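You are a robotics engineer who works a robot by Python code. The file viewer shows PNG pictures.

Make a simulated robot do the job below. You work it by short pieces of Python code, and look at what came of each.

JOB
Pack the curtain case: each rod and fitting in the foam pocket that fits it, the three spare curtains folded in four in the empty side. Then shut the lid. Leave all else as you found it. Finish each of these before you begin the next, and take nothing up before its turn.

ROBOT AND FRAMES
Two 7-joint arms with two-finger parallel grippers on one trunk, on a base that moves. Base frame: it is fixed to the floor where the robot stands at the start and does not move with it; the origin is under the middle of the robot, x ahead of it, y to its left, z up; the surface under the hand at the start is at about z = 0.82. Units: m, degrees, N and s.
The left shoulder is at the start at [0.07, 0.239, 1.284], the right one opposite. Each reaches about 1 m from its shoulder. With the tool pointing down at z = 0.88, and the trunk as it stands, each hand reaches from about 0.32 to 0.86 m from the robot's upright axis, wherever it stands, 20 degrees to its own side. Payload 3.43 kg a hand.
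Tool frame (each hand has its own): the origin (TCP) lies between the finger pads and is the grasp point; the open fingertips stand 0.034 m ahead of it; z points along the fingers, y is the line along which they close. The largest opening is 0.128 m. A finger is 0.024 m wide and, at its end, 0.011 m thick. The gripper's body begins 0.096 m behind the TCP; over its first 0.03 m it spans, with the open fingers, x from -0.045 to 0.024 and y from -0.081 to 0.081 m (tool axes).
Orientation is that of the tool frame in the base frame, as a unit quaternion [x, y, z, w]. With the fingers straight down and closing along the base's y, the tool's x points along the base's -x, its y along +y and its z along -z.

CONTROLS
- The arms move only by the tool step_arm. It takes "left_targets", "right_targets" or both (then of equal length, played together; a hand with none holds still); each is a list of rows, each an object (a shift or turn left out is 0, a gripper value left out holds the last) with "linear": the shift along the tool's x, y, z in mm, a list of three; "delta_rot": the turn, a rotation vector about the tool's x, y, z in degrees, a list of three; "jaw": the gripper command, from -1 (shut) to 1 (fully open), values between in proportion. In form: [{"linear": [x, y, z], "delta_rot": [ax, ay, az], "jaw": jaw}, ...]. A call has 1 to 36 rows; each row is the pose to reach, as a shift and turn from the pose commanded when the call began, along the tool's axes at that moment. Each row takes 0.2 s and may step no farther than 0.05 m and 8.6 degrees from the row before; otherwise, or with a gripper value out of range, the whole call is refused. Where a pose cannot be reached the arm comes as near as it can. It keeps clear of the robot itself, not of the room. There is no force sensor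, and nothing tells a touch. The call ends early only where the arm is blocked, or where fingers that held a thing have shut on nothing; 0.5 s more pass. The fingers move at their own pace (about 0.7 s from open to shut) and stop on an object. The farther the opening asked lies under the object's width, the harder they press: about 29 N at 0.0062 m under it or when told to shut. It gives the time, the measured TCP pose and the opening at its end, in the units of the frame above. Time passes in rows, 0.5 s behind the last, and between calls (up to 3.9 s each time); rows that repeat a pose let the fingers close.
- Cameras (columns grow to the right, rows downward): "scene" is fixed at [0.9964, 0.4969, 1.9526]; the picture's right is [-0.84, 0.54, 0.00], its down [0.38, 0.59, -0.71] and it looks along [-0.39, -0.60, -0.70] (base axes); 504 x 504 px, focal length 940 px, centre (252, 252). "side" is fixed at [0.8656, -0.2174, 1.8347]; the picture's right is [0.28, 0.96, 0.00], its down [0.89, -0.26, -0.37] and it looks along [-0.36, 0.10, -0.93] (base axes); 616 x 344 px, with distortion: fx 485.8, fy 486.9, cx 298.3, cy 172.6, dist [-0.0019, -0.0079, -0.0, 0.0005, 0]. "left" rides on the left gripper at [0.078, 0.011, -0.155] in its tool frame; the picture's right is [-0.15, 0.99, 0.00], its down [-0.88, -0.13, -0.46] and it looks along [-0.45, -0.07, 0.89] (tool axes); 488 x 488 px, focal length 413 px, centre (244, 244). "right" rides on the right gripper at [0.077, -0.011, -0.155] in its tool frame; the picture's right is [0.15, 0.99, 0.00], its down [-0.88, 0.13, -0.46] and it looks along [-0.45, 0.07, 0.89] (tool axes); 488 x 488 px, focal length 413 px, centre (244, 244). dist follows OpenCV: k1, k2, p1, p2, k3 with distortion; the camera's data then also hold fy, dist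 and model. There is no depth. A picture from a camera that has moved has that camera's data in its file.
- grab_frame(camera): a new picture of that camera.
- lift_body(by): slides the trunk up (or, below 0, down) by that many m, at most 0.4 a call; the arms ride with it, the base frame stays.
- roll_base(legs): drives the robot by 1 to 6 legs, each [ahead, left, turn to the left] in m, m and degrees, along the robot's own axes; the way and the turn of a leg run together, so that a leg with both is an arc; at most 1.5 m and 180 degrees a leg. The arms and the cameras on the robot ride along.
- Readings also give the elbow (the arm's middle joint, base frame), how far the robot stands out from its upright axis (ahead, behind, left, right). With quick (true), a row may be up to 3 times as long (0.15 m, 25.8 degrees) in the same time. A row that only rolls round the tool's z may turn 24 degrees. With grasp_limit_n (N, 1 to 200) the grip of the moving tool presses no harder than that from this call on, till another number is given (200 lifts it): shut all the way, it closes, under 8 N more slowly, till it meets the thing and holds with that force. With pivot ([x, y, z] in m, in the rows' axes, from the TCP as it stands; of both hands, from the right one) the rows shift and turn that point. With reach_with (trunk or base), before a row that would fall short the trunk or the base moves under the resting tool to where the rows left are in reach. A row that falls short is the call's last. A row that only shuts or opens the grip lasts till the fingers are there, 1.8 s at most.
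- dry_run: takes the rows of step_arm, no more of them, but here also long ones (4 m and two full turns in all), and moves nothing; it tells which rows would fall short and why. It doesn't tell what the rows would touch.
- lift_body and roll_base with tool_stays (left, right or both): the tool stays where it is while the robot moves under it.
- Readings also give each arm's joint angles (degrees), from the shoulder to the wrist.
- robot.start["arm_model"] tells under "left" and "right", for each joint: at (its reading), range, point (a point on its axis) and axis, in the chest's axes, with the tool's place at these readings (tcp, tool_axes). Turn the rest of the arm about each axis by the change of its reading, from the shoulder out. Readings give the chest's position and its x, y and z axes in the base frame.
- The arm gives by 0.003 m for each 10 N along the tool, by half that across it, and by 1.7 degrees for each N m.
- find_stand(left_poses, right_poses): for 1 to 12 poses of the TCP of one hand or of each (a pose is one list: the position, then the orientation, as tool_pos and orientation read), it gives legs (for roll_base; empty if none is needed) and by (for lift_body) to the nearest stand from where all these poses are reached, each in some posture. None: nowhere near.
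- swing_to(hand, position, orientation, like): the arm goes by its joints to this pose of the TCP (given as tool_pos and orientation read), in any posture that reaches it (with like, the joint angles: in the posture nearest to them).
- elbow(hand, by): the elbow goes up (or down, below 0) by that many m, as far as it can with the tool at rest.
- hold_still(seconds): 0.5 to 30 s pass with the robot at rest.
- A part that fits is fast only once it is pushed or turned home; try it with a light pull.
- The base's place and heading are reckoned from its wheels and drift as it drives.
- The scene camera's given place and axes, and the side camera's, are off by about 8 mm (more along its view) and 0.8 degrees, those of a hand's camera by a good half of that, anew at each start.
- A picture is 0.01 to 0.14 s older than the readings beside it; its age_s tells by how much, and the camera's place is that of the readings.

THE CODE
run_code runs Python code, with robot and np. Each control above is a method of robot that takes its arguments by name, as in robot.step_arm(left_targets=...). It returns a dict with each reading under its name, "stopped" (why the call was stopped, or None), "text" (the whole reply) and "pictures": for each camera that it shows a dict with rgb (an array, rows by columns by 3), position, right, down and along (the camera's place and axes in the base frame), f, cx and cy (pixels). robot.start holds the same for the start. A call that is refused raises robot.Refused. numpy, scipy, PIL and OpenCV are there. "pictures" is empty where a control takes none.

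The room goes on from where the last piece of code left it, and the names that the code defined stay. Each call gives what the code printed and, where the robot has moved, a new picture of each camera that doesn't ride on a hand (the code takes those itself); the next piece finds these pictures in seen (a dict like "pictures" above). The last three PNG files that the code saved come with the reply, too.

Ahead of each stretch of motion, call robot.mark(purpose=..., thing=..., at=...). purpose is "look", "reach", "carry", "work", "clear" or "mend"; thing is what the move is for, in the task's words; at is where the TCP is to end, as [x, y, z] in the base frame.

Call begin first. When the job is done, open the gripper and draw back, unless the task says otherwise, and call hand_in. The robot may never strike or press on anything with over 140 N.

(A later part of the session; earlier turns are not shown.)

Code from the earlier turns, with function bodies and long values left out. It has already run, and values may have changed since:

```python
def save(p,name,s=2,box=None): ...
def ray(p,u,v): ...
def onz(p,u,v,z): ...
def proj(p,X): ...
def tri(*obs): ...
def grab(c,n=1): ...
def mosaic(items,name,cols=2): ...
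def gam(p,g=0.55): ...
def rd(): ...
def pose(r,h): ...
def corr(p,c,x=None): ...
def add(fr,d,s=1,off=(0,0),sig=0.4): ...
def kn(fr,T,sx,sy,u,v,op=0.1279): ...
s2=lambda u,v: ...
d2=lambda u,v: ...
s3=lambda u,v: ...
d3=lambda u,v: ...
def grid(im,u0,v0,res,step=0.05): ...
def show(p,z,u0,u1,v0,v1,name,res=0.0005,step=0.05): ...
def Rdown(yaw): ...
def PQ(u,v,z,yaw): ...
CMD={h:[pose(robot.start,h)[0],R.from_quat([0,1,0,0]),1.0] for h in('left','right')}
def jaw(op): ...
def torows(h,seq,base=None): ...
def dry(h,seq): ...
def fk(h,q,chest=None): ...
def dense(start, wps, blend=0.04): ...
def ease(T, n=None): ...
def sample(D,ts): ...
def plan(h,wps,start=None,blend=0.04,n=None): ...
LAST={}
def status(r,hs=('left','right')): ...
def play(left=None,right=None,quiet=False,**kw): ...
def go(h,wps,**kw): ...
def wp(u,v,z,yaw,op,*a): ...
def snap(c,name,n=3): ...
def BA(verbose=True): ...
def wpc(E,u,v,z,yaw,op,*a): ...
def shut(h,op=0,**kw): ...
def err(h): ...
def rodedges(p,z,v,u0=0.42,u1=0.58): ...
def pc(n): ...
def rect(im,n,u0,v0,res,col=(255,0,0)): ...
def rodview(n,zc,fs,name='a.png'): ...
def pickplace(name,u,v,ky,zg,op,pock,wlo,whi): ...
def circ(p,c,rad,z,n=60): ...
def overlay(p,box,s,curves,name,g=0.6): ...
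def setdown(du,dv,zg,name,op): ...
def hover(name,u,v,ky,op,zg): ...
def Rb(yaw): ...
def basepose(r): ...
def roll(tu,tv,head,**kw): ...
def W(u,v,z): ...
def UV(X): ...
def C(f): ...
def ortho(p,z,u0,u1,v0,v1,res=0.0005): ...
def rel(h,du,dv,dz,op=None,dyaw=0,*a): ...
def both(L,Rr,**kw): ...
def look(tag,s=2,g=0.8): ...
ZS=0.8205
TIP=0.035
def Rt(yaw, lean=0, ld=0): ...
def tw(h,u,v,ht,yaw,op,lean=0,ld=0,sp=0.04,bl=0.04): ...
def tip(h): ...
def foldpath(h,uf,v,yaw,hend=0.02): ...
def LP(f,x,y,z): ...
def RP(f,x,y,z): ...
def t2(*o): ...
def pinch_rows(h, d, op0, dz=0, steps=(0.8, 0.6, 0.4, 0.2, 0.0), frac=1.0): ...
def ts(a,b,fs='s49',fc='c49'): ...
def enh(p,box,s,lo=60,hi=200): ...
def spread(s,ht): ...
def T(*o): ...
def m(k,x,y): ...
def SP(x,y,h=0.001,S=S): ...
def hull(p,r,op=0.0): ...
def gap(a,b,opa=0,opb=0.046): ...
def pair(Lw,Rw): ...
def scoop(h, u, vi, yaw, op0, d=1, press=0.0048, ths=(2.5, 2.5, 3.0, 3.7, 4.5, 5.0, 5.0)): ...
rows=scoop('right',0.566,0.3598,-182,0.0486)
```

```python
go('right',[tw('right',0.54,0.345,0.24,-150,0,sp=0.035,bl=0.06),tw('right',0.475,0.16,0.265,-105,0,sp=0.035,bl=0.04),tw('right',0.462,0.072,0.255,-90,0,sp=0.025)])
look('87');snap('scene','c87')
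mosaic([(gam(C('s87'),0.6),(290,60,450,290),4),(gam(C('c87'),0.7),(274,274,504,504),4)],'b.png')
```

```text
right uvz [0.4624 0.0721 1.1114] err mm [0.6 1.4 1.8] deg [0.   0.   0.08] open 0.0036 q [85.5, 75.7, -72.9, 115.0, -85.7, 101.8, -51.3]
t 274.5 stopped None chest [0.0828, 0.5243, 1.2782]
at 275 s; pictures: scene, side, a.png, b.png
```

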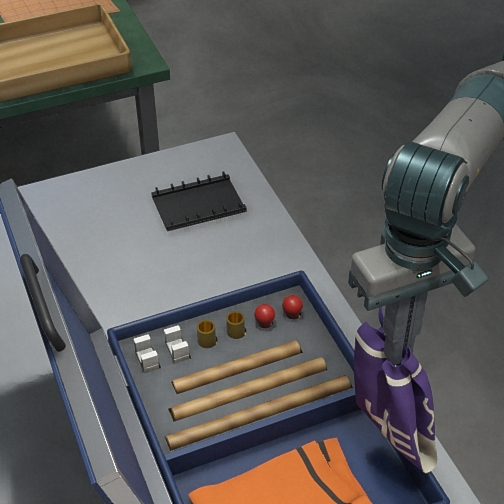

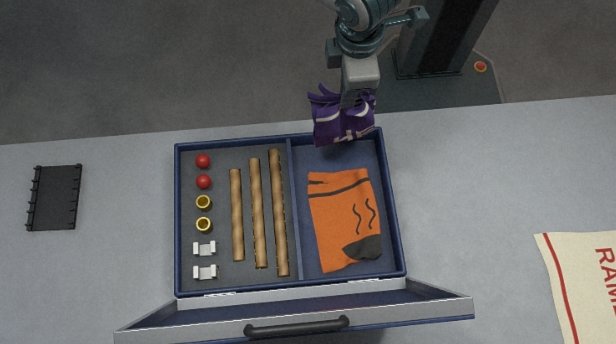

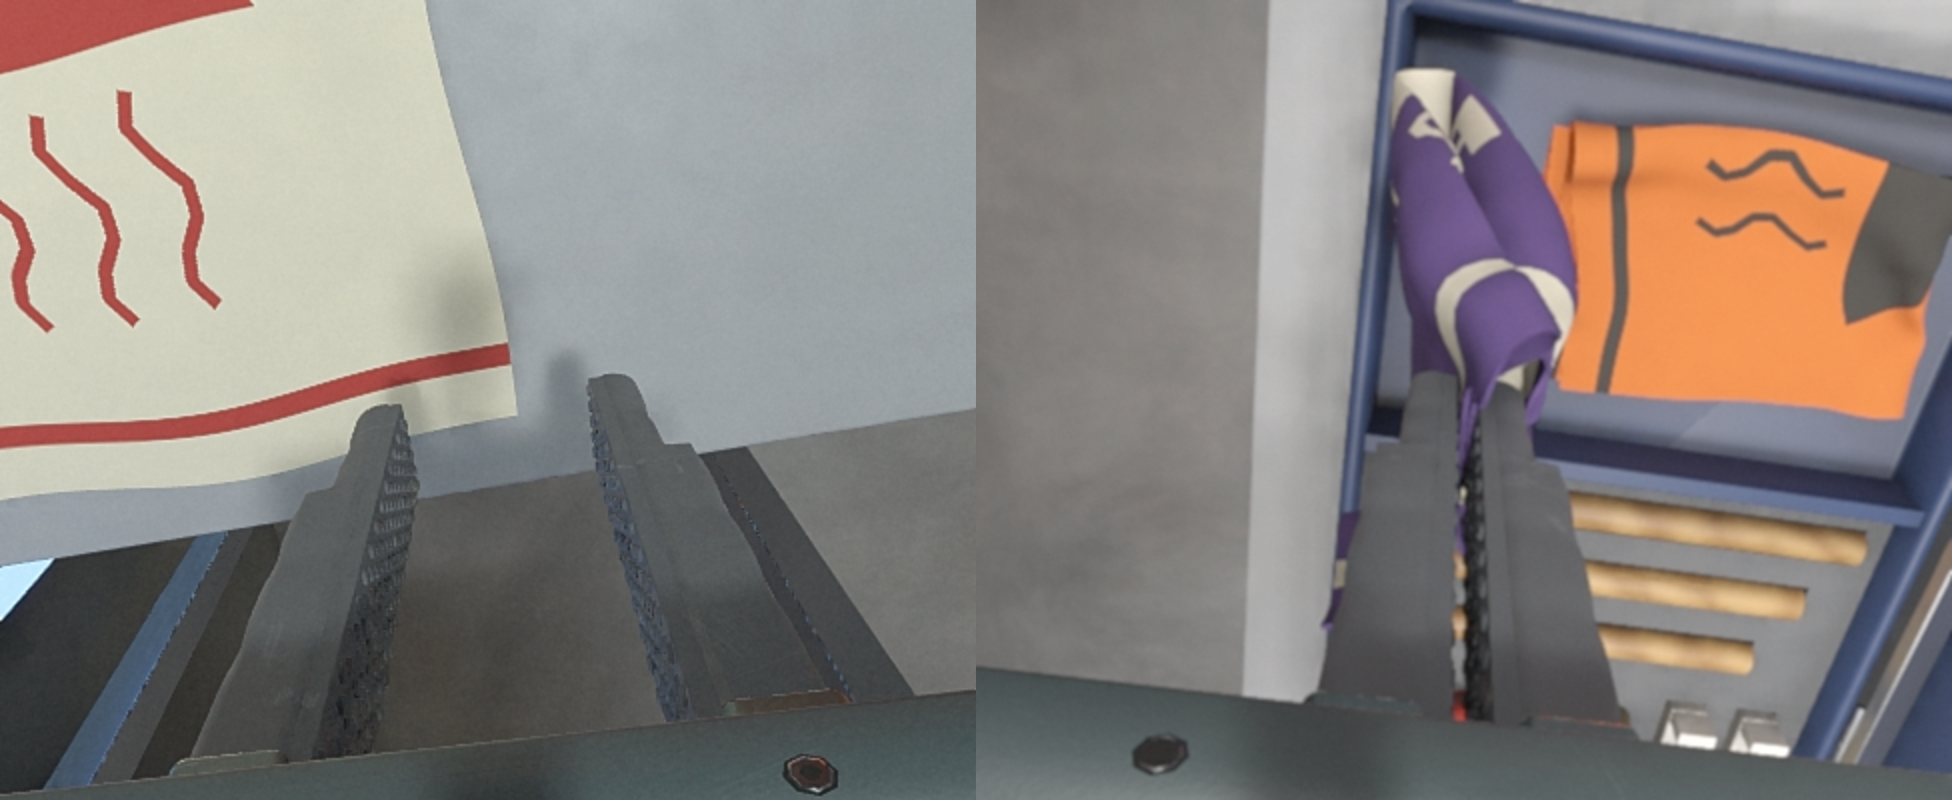

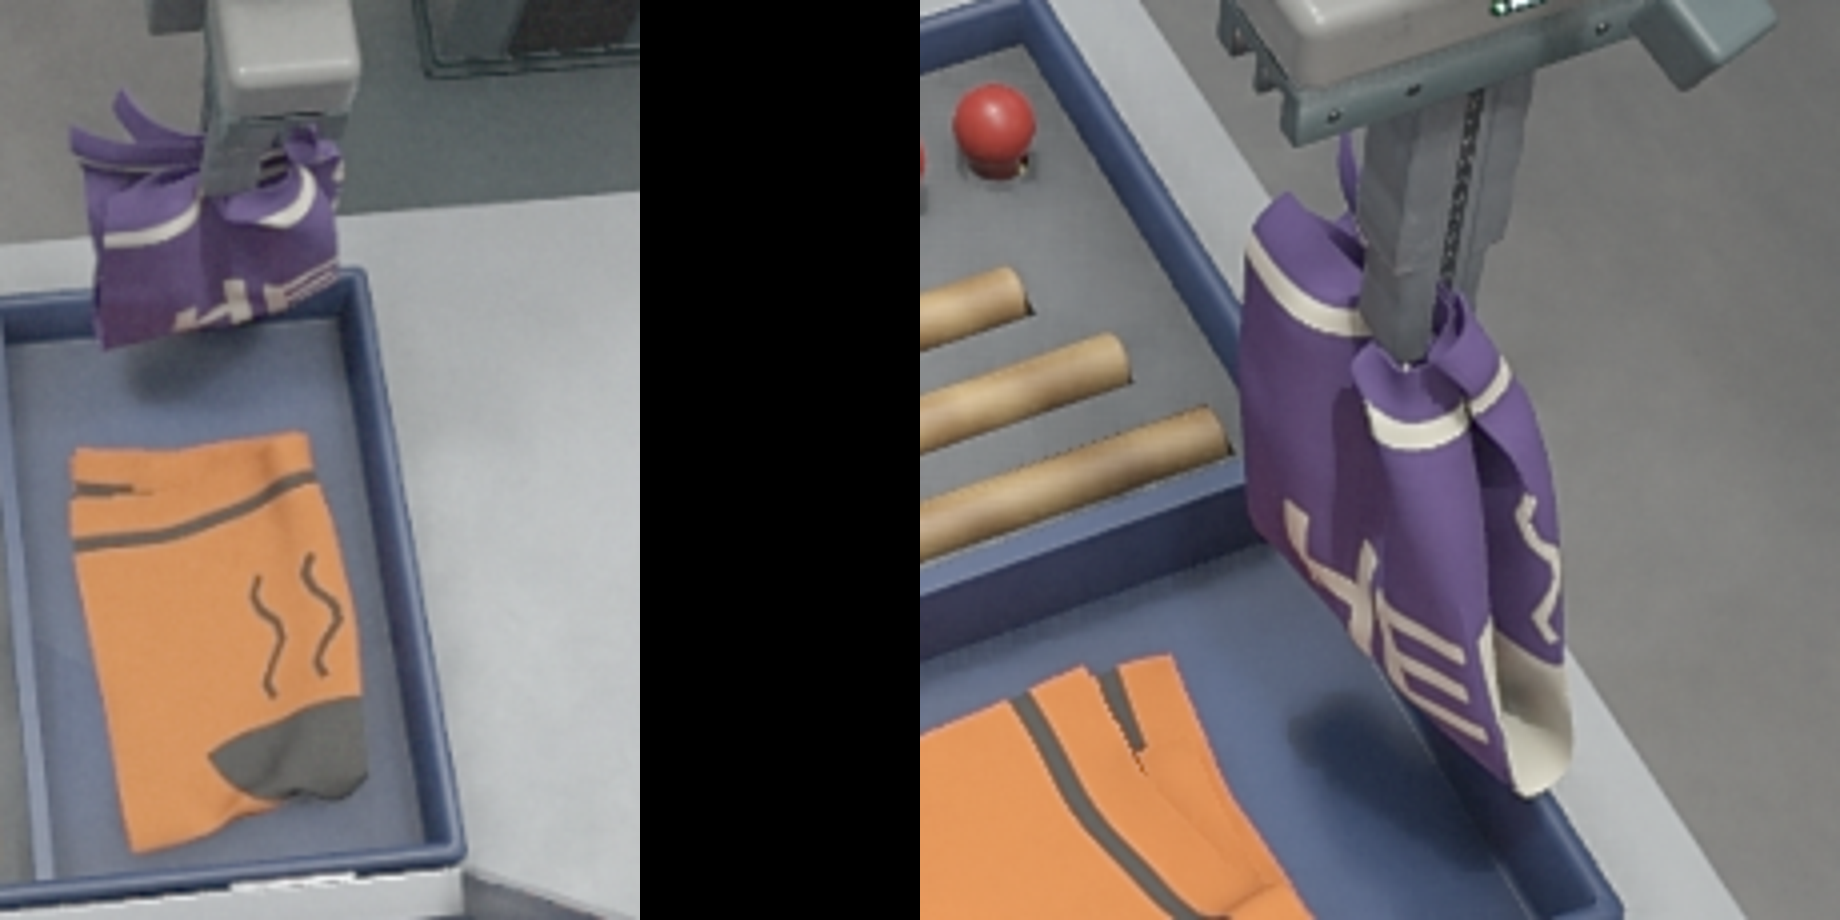

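```python
print(T((C('s87'),290+104/4,60+348/4),(C('c87'),274+(1250-920)/4,274+525/4)))
print(T((C('r87'),(1425-976)/2,70/2),(C('c87'),274+(1540-920)/4,274+795/4)))
print(T((C('r87'),(1425-976)/2,70/2),(C('s87'),290+340/4,60+283/4)))
# orange heights
print(T((C('s87'),290+132/4,60+851/4),(C('r87'),(1902-976)/2,419/2)))
print(T((C('s87'),290+207/4,60+756/4),(C('r87'),(1845-976)/2,323/2)))
print(T((C('s87'),290+305/4,60+434/4),(C('r87'),(1572-976)/2,122/2)))
```

```text
(array([0.4795, 0.0221, 0.1025]), [0.0017, 0.0017])
(array([0.4381, 0.1456, 0.0896]), [0.0009, 0.0009])
(array([0.4393, 0.1501, 0.0807]), [0.0048, 0.0048])
(array([0.7212, 0.0121, 0.019 ]), [0.0012, 0.0012])
(array([0.6744, 0.0578, 0.0101]), [0.0009, 0.0009])
(array([0.5054, 0.1335, 0.0261]), [0.0002, 0.0002])
at 275 s; pictures: none, as the robot has not moved
```

```python
P=[(0.460,0.188,-99),(0.478,0.168,-99),(0.532,0.148,-97),(0.587,0.11,-95),(0.624,0.066,-93),(0.642,0.034,-92)]
go('right',[tw('right',u,0.064,h,y,0,sp=0.022,bl=0.02) for u,h,y in P])
look('88');snap('scene','c88')
mosaic([(gam(C('s88'),0.6),(290,100,450,290),5),(gam(C('c88'),0.7),(174,354,504,504),3)],'b.png')
```

```text
right uvz [0.6426 0.0648 0.8911] err mm [1.  2.1 2.5] deg [-0.18 -0.14 -0.03] open 0.0036 q [70.6, 52.8, -80.9, 74.9, -99.9, 80.4, -66.8]
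t 278.4 stopped None chest [0.0838, 0.5244, 1.2787]
at 278 s; pictures: scene, side, a.png, b.png
```

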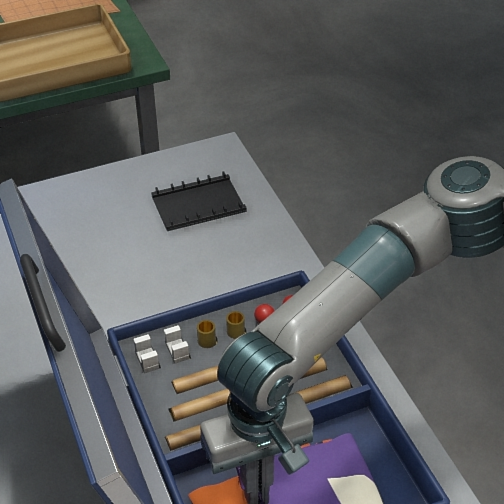

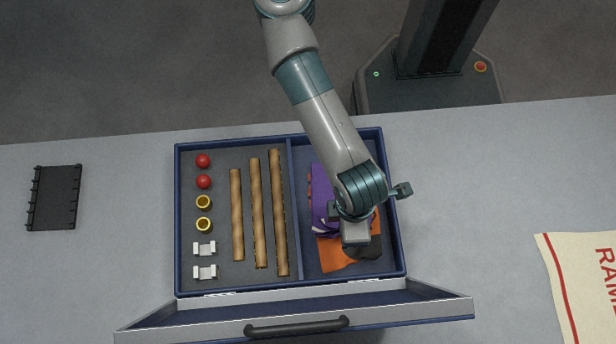

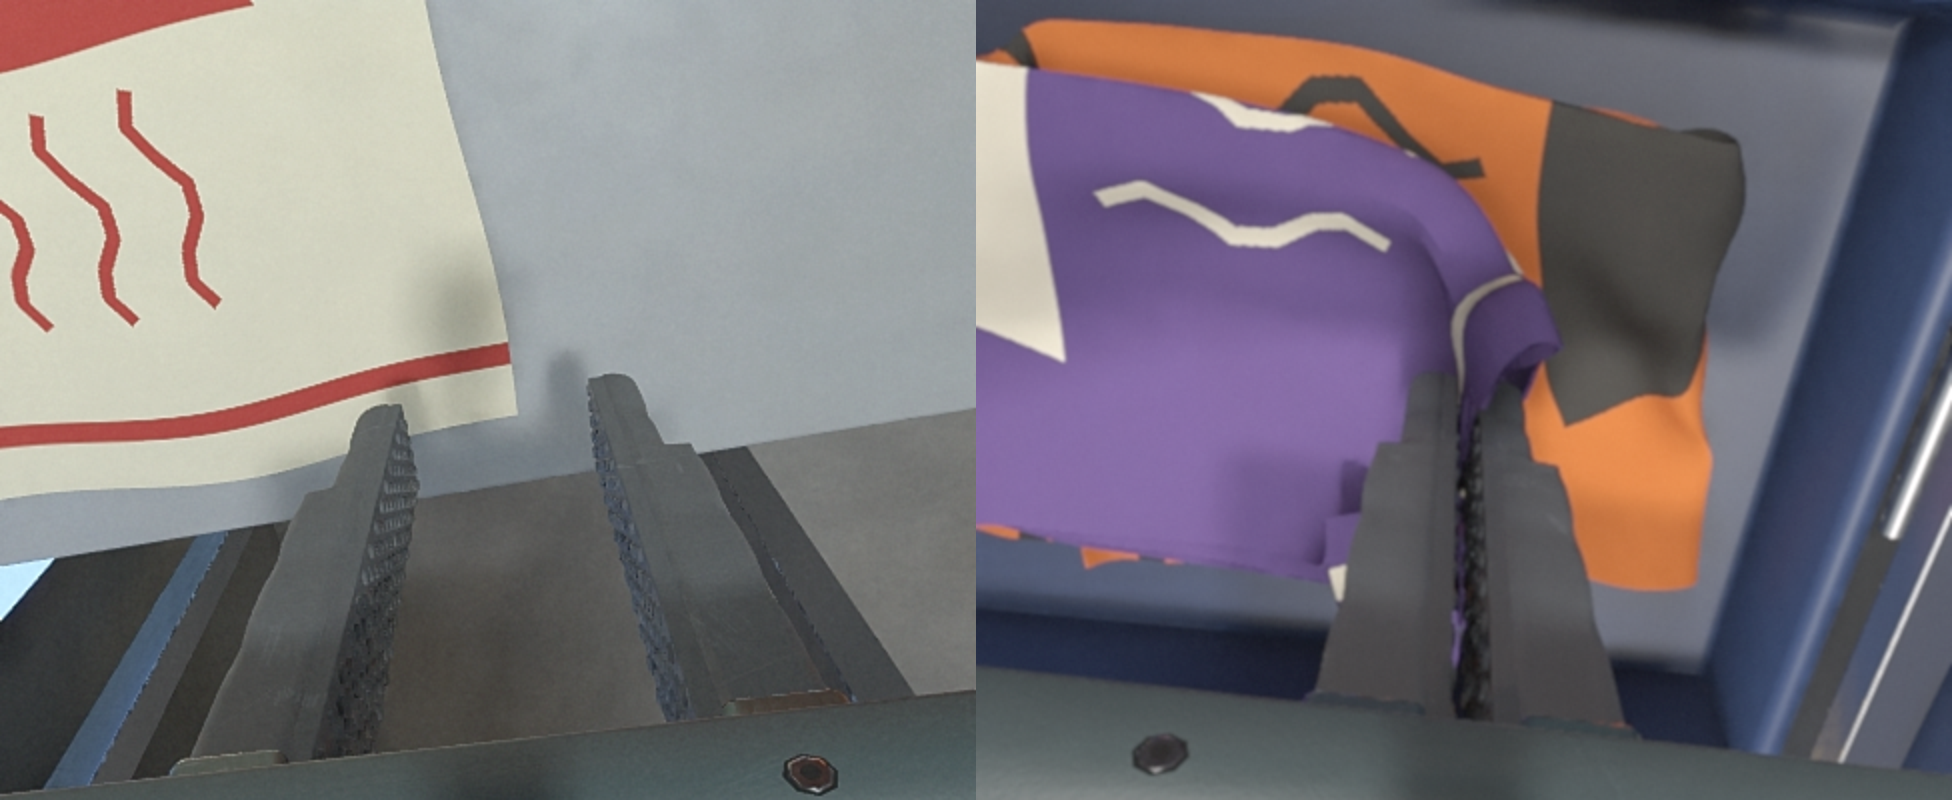

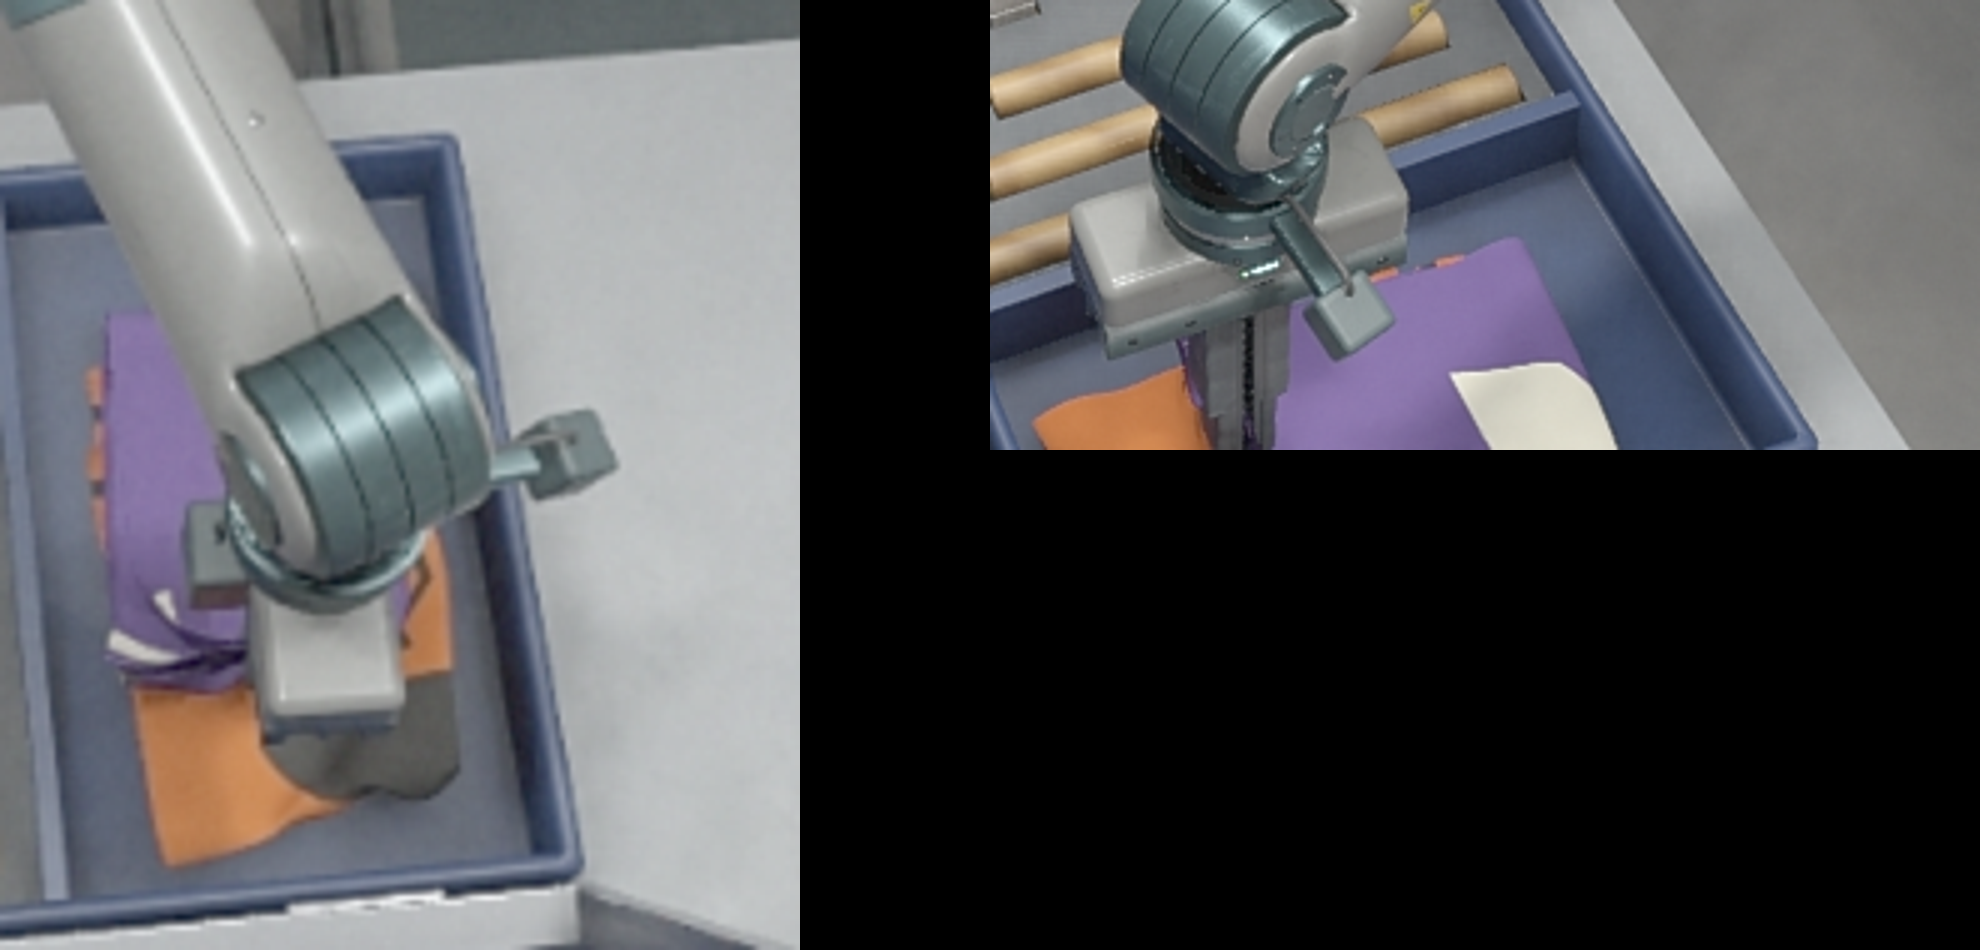

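```python
robot.mark(purpose='clear',thing='purple curtain',at=list(map(float,W(0.65,0.064,ZS+0.04+TIP))))
play(right=[tw('right',0.644,0.064,0.033,-92,0.02)[:3],tw('right',0.648,0.064,0.034,-92,0.04)[:3],tw('right',0.650,0.064,0.037,-92,0.056)[:3]])
look('89');snap('scene','c89')
mosaic([(gam(C('s89'),0.6),(290,100,450,290),5),(gam(C('r89'),0.6),(100,0,400,340),3)],'b.png')
```

```text
right uvz [0.6509 0.0646 0.894 ] err mm [1.2 1.8 2.4] deg [-0.02 -0.16 -0.03] open 0.0556 q [71.2, 51.7, -80.7, 72.7, -99.6, 80.9, -67.9]
t 279.6 stopped None chest [0.0837, 0.5244, 1.2787]
at 280 s; pictures: scene, side, a.png, b.png
```

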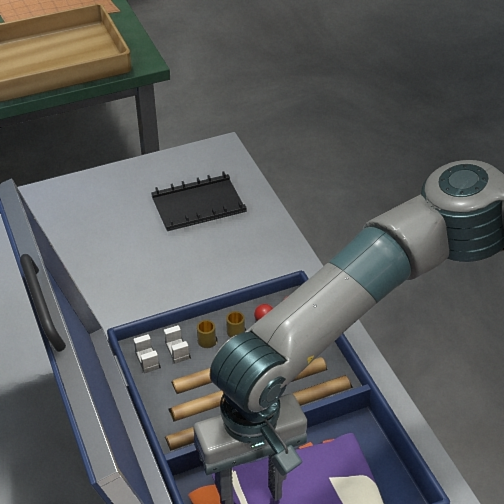

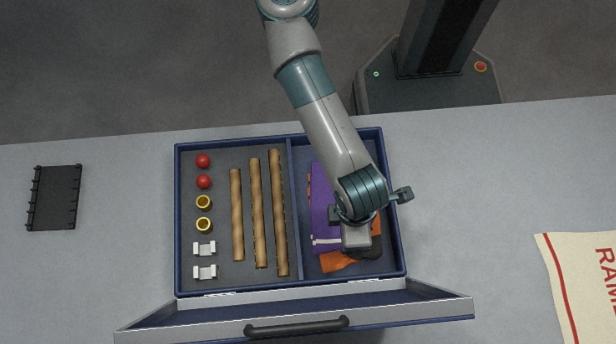

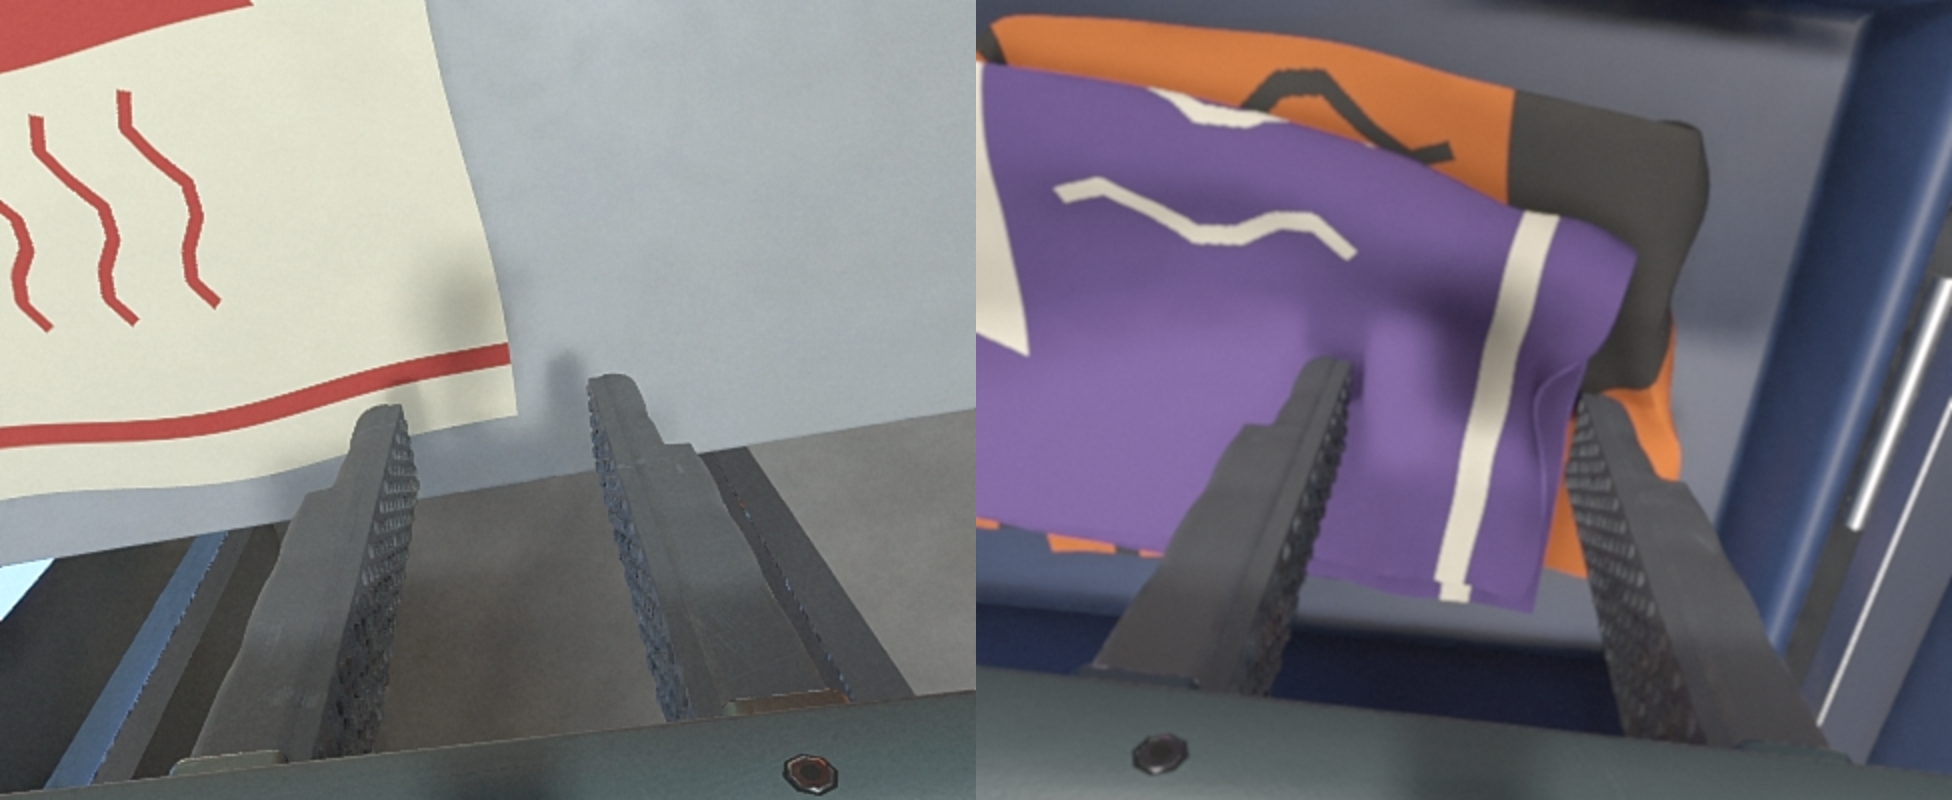

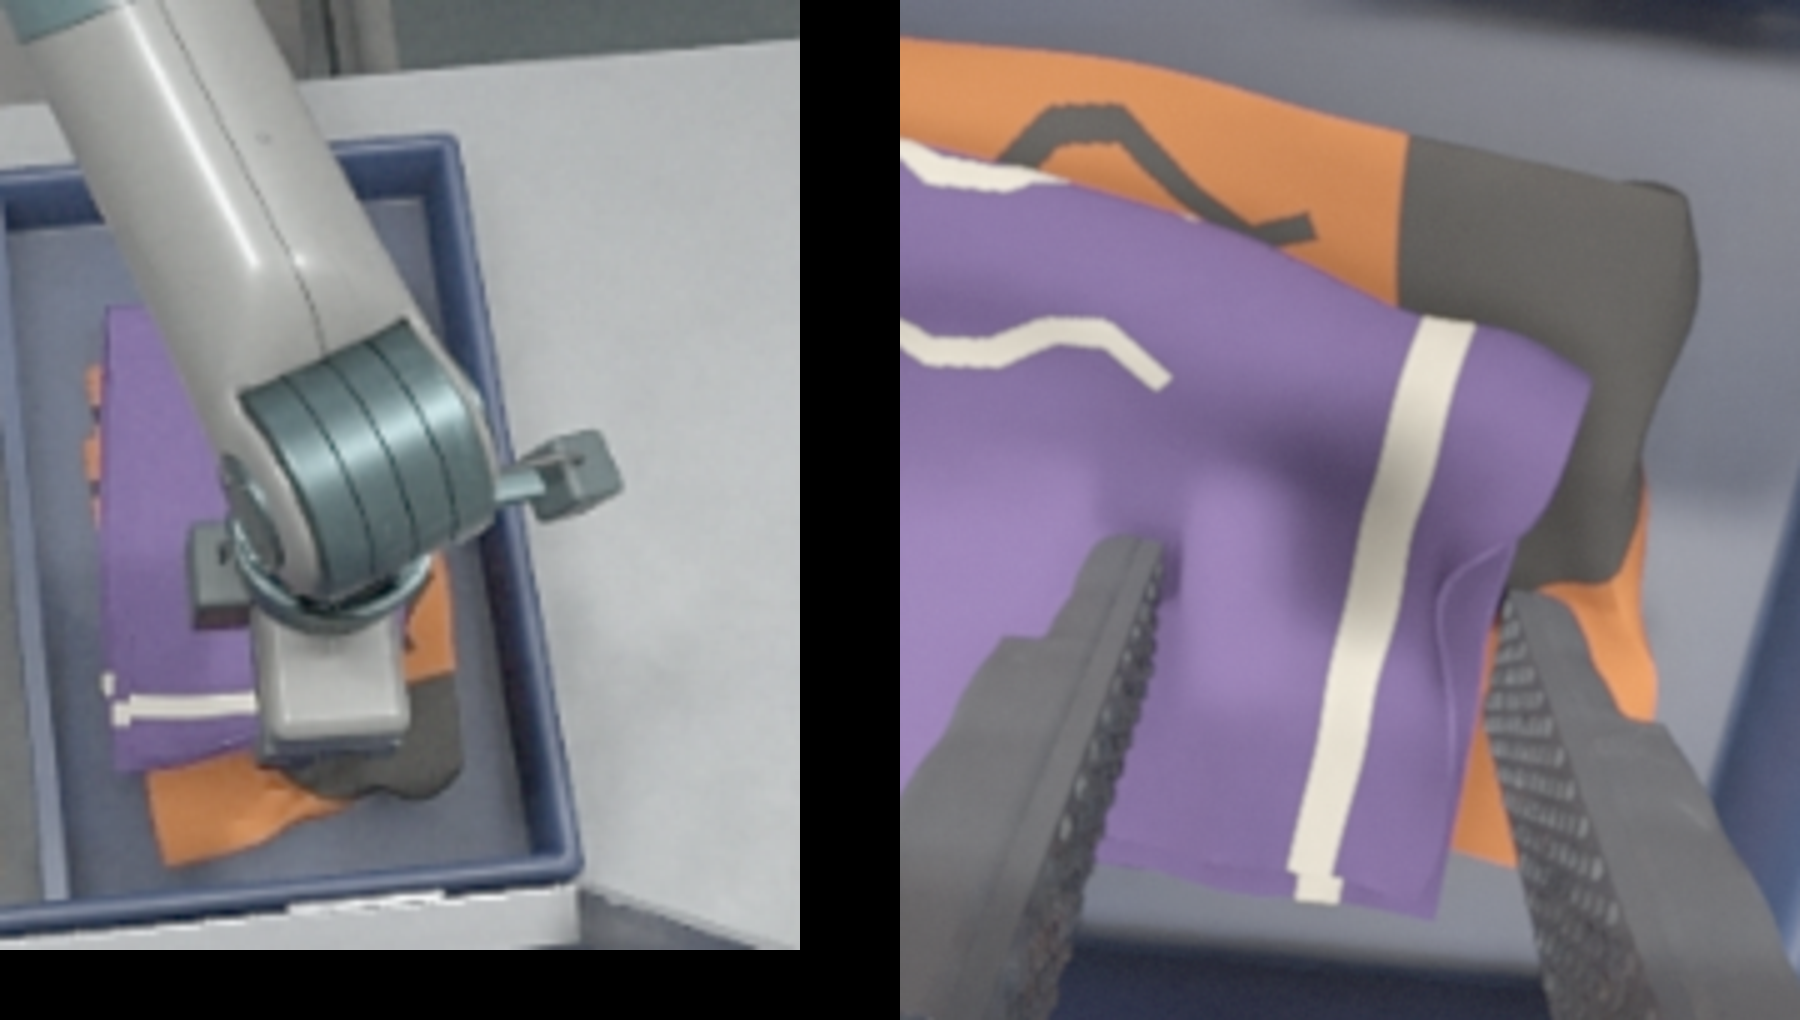

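```python
print([LP('l89',*px,ZS+0.001) for px in [(516,413),(509,345),(487,240),(415,433),(250,480)]])
print([RP('r71',*px,ZS+0.001) for px in [(1496,266),(1400,277),(1200,272),(1476,130)]])
robot.mark(purpose='reach',thing='cream curtain',at=list(map(float,W(0.698,0.490,ZS+TIP))))
Rw=[tw('right',0.648,0.066,0.12,-92,0.054,sp=0.035,bl=0.04),tw('right',0.68,0.40,0.11,-90,0.046,sp=0.048,bl=0.06),tw('right',0.697,0.490,0.04,-90,0.046,sp=0.035)]
sr=plan('right',Rw)
sl=plan('left',[tw('left',0.704,0.877,0.04,90,0.047,sp=0.02)])
play(left=[tuple(CMD['left'])]*(len(sr)-len(sl))+sl,right=sr)
look('90');snap('scene','c90')
mosaic([(gam(C('s90'),0.6),(290,110,420,290),5),(gam(C('c90'),0.7),(174,354,504,504),3)],'b.png')
```

```text
[array([0.6887, 0.8948, 0.8215]), array([0.6868, 0.868 , 0.8215]), array([0.6879, 0.8297, 0.8215]), array([0.7283, 0.8959, 0.8215]), array([0.7969, 0.9036, 0.8215])]
[array([0.6803, 0.4735, 0.8215]), array([0.6791, 0.4971, 0.8215]), array([0.6834, 0.5457, 0.8215]), array([0.711 , 0.4767, 0.8215])]
left uvz [0.7043 0.8772 0.8954] err mm [0.6 1.4 0.2] deg [ 0.07 -0.09  0.08] open 0.0452 q [84.7, 38.9, -104.2, 70.3, -88.3, 71.9, -57.5]
right uvz [0.6972 0.4907 0.8971] err mm [0.5 2.  2.5] deg [-0.01 -0.16 -0.08] open 0.0465 q [74.9, 11.4, -84.8, 64.7, -104.6, 85.3, -37.4]
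t 283.7 stopped None chest [0.0847, 0.5261, 1.2781]
at 284 s; pictures: scene, side, a.png, b.png
```

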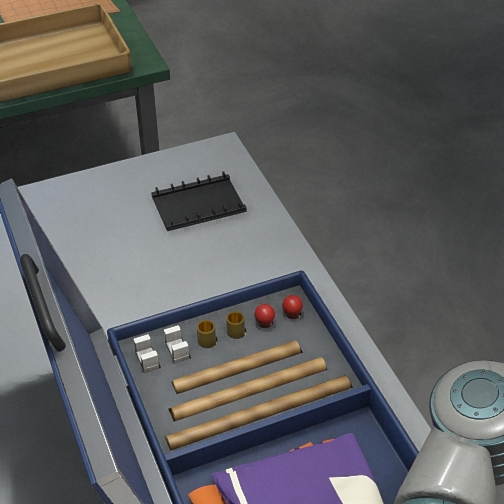

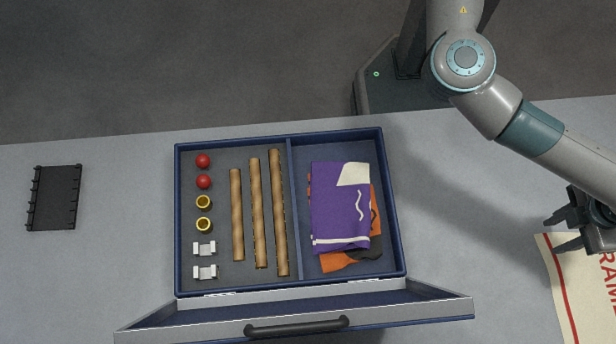

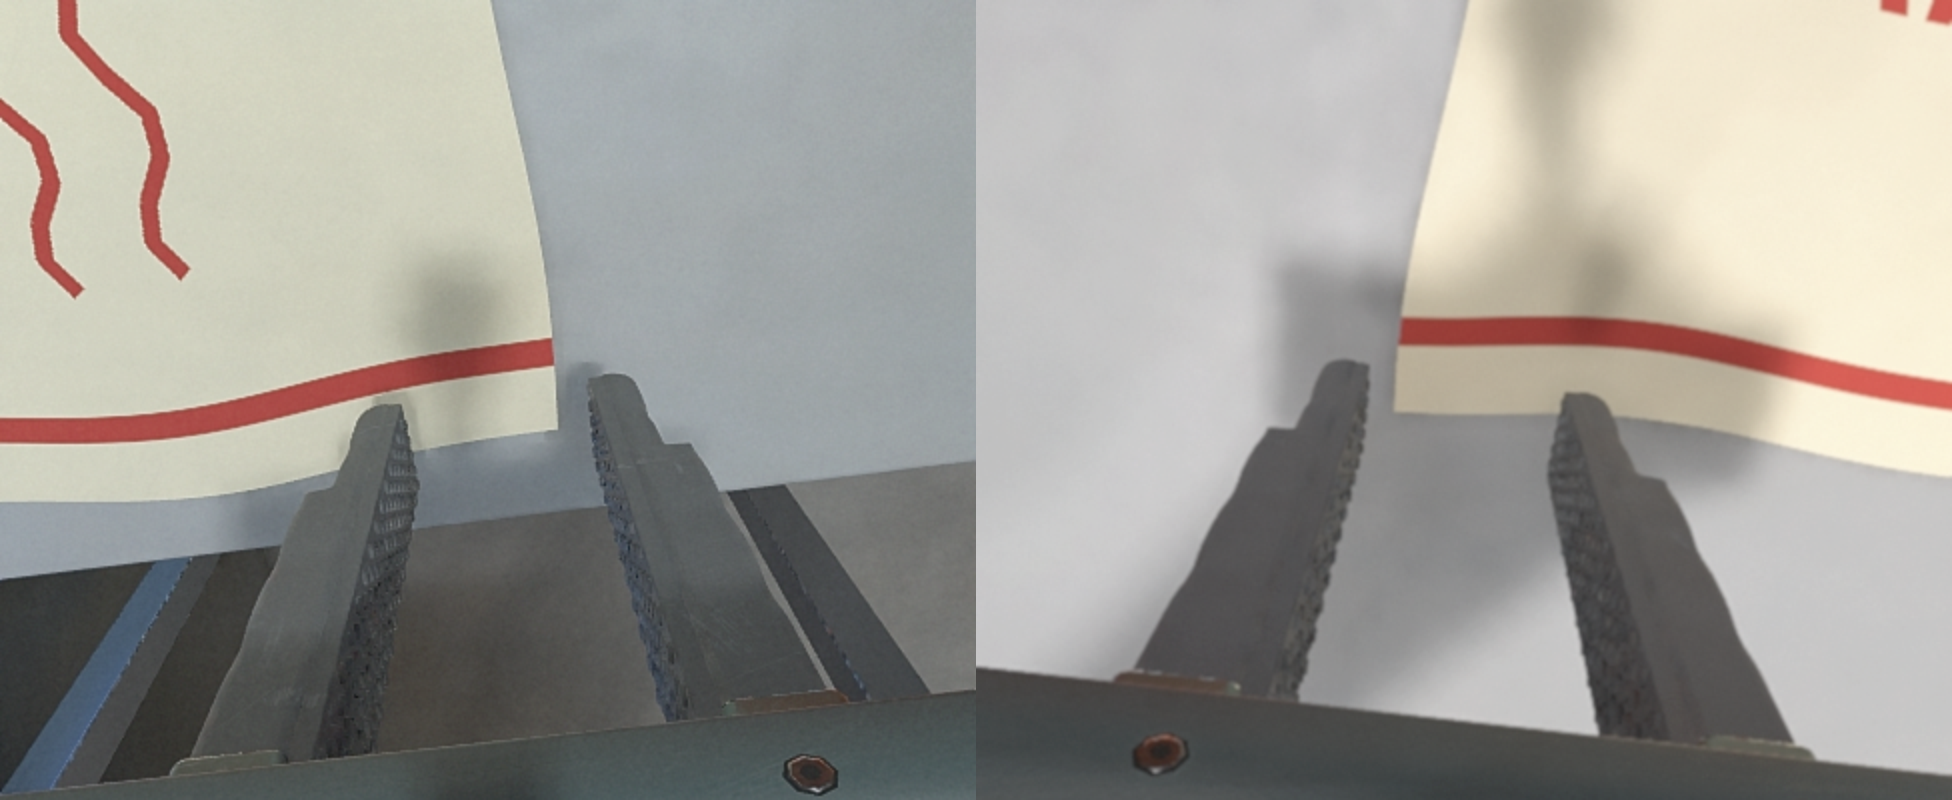

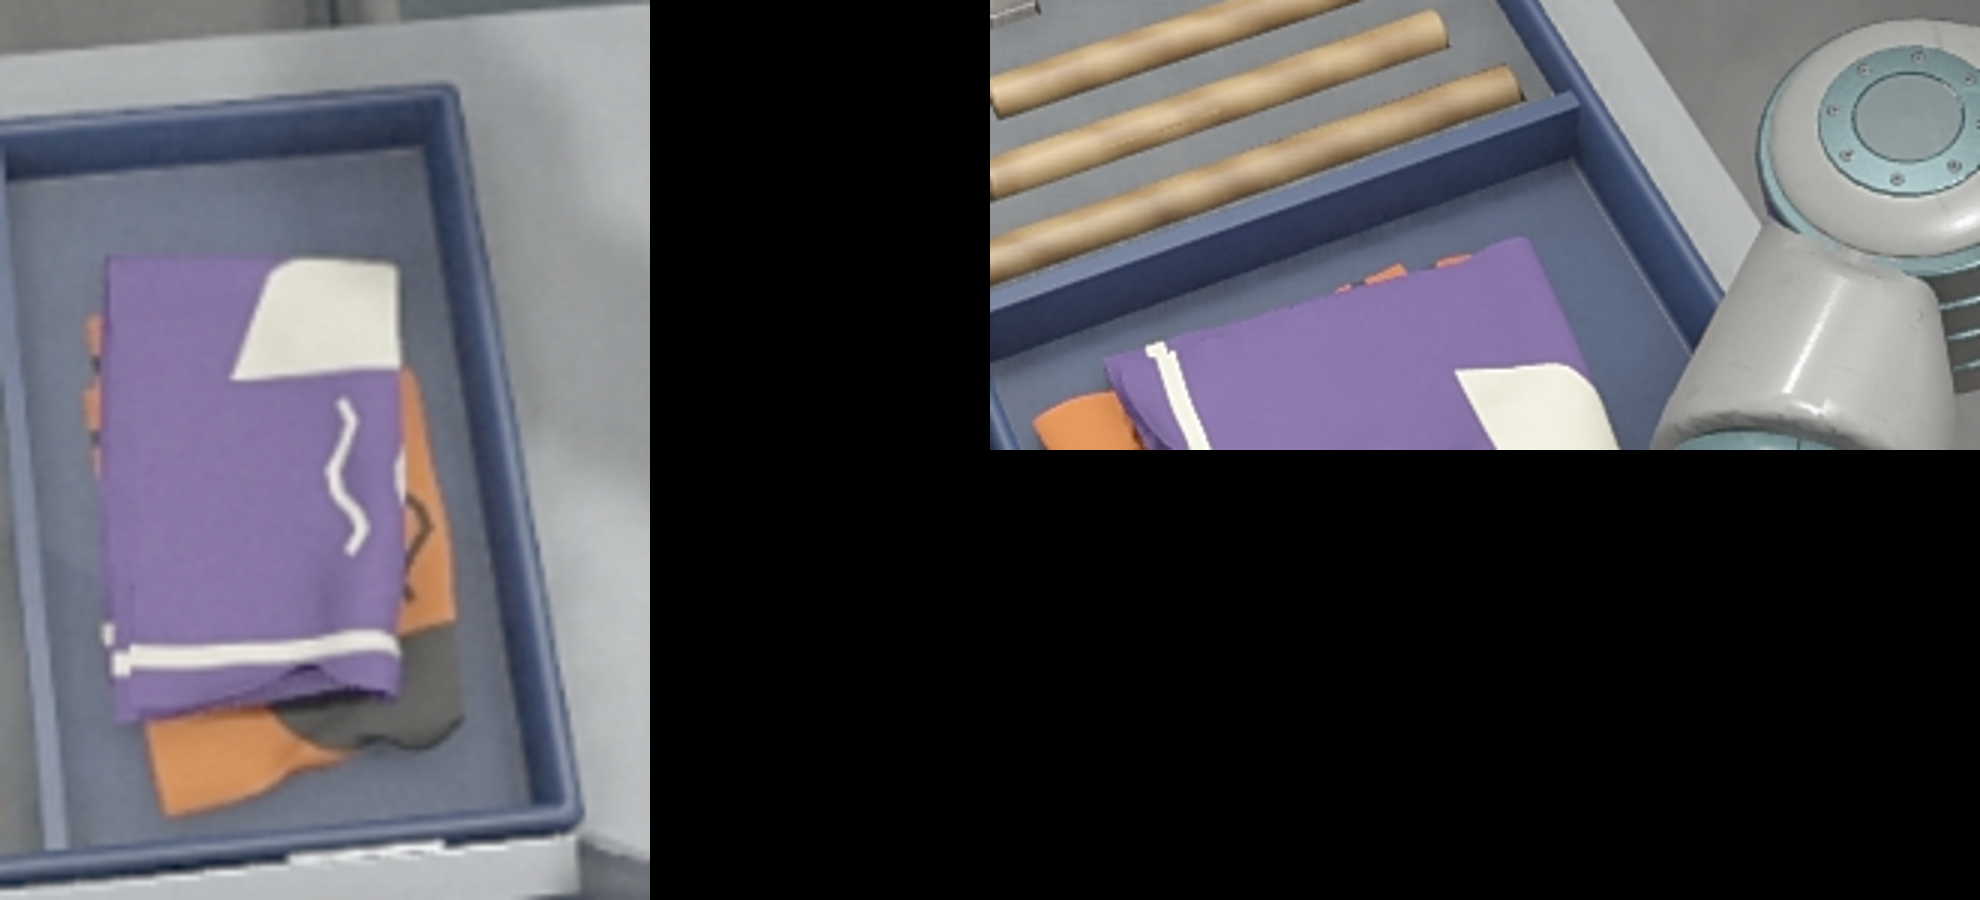

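```python
print(LP('l90',557,429,ZS+0.001),RP('r90',1394,411,ZS+0.001))
both([tw('left',0.7055,0.8785,-0.002,90,0.047,sp=0.016)],[tw('right',0.6975,0.4895,-0.0035,-90,0.046,sp=0.016)])
play(left=pinch_rows('left',(1,0),0.046),right=pinch_rows('right',(1,0),0.046))
robot.mark(purpose='work',thing='cream curtain',at=list(map(float,W(0.46,0.4895,ZS+0.065+TIP))))
both([tw('left',0.712,0.8785,0.035,90,0,sp=0.02)],[tw('right',0.704,0.4895,0.034,-90,0,sp=0.02)])
look('91')
```

```text
[0.6888 0.8956 0.8215] [0.6797 0.4741 0.8215]
left uvz [0.7059 0.8786 0.8555] err mm [0.7 1.3 2.3] deg [ 0.06 -0.25  0.08] open 0.045 q [81.0, 37.3, -104.2, 66.7, -89.3, 68.7, -59.1]
right uvz [0.6976 0.4901 0.8556] err mm [0.4 2.  4.5] deg [-0.12 -0.4   0.01] open 0.0468 q [72.1, 10.2, -86.0, 61.1, -106.3, 81.7, -39.2]
t 285.1 stopped None chest [0.0836, 0.5262, 1.2783]
left uvz [0.7252 0.8787 0.8555] err mm [0.5 1.4 2.3] deg [ 0.06 -0.25  0.01] open 0.0026 q [80.5, 34.5, -103.4, 60.2, -87.9, 69.5, -62.9]
right uvz [0.7168 0.4899 0.8557] err mm [0.1 1.8 4.6] deg [-0.09 -0.07  0.17] open 0.0073 q [72.7, 7.5, -85.8, 53.9, -105.4, 81.3, -44.0]
t 291.7 stopped None chest [0.0832, 0.5261, 1.2782]
left uvz [0.7122 0.8789 0.89  ] err mm [ 0.6  1.7 -0.2] deg [ 0.16 -0.01  0.01] open 0.0026 q [84.4, 37.7, -104.8, 67.5, -87.4, 71.2, -59.2]
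right uvz [0.7047 0.4902 0.8902] err mm [1.  2.  1.6] deg [-0.16  0.01  0.08] open 0.0026 q [74.7, 10.3, -85.2, 61.6, -104.5, 84.5, -39.5]
t 292.9 stopped None chest [0.0852, 0.5262, 1.2792]
at 293 s; pictures: scene, side, a.png
```

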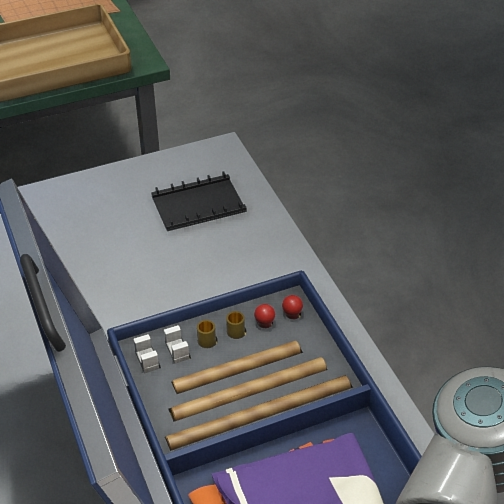

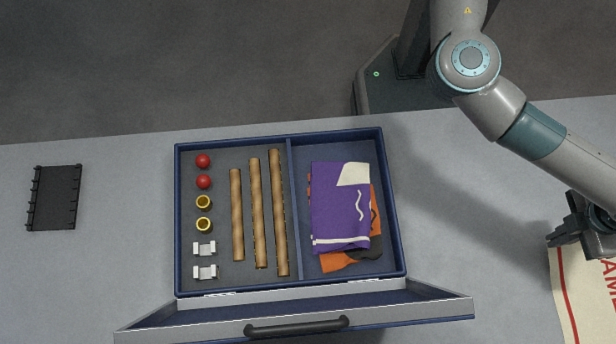

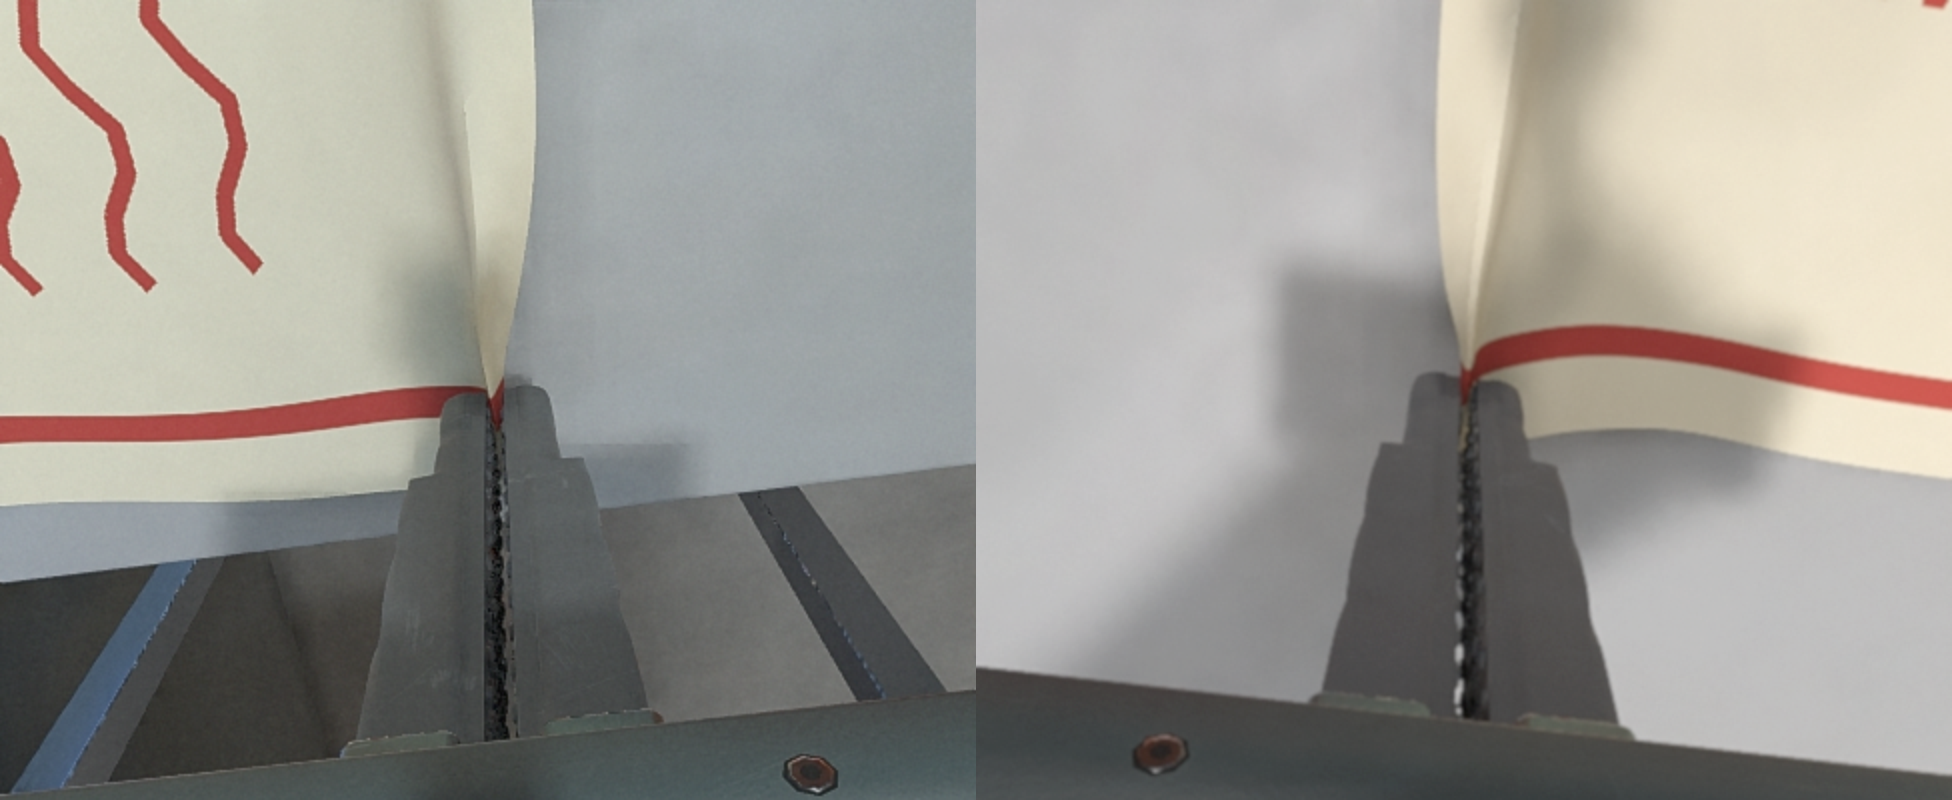

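```python
vl,vr=0.8435,0.4545
Lw=[tw('left',0.62,vl,0.06,90,0,sp=0.035,bl=0.05),tw('left',0.468,vl,0.068,90,0,sp=0.035,bl=0.012),tw('left',0.54,vl,0.088,90,0,6,0,0.022)]
Rw=[tw('right',0.612,vr,0.06,-90,0,sp=0.035,bl=0.05),tw('right',0.460,vr,0.068,-90,0,sp=0.035,bl=0.012),tw('right',0.532,vr,0.088,-90,0,6,0,0.022)]
both(Lw,Rw)
look('92')
show(gam(snap('side','s92',6),0.9),ZS+0.002,0.42,0.74,0.36,0.78,'b.png',0.0004,0.02)
```

```text
left uvz [0.5439 0.8431 0.9437] err mm [0.5 0.9 0.7] deg [ 0.18 -0.08 -0.01] open 0.0026 q [91.1, 51.1, -107.1, 105.5, -89.2, 77.6, -35.5]
right uvz [0.5362 0.4546 0.9431] err mm [0.8 1.4 0.7] deg [-0.32 -0.36  0.17] open 0.0026 q [74.5, 25.8, -84.0, 102.1, -98.7, 93.7, -15.3]
t 296.8 stopped None chest [0.0838, 0.5261, 1.2791]
at 297 s; pictures: scene, side, a.png, b.png
```

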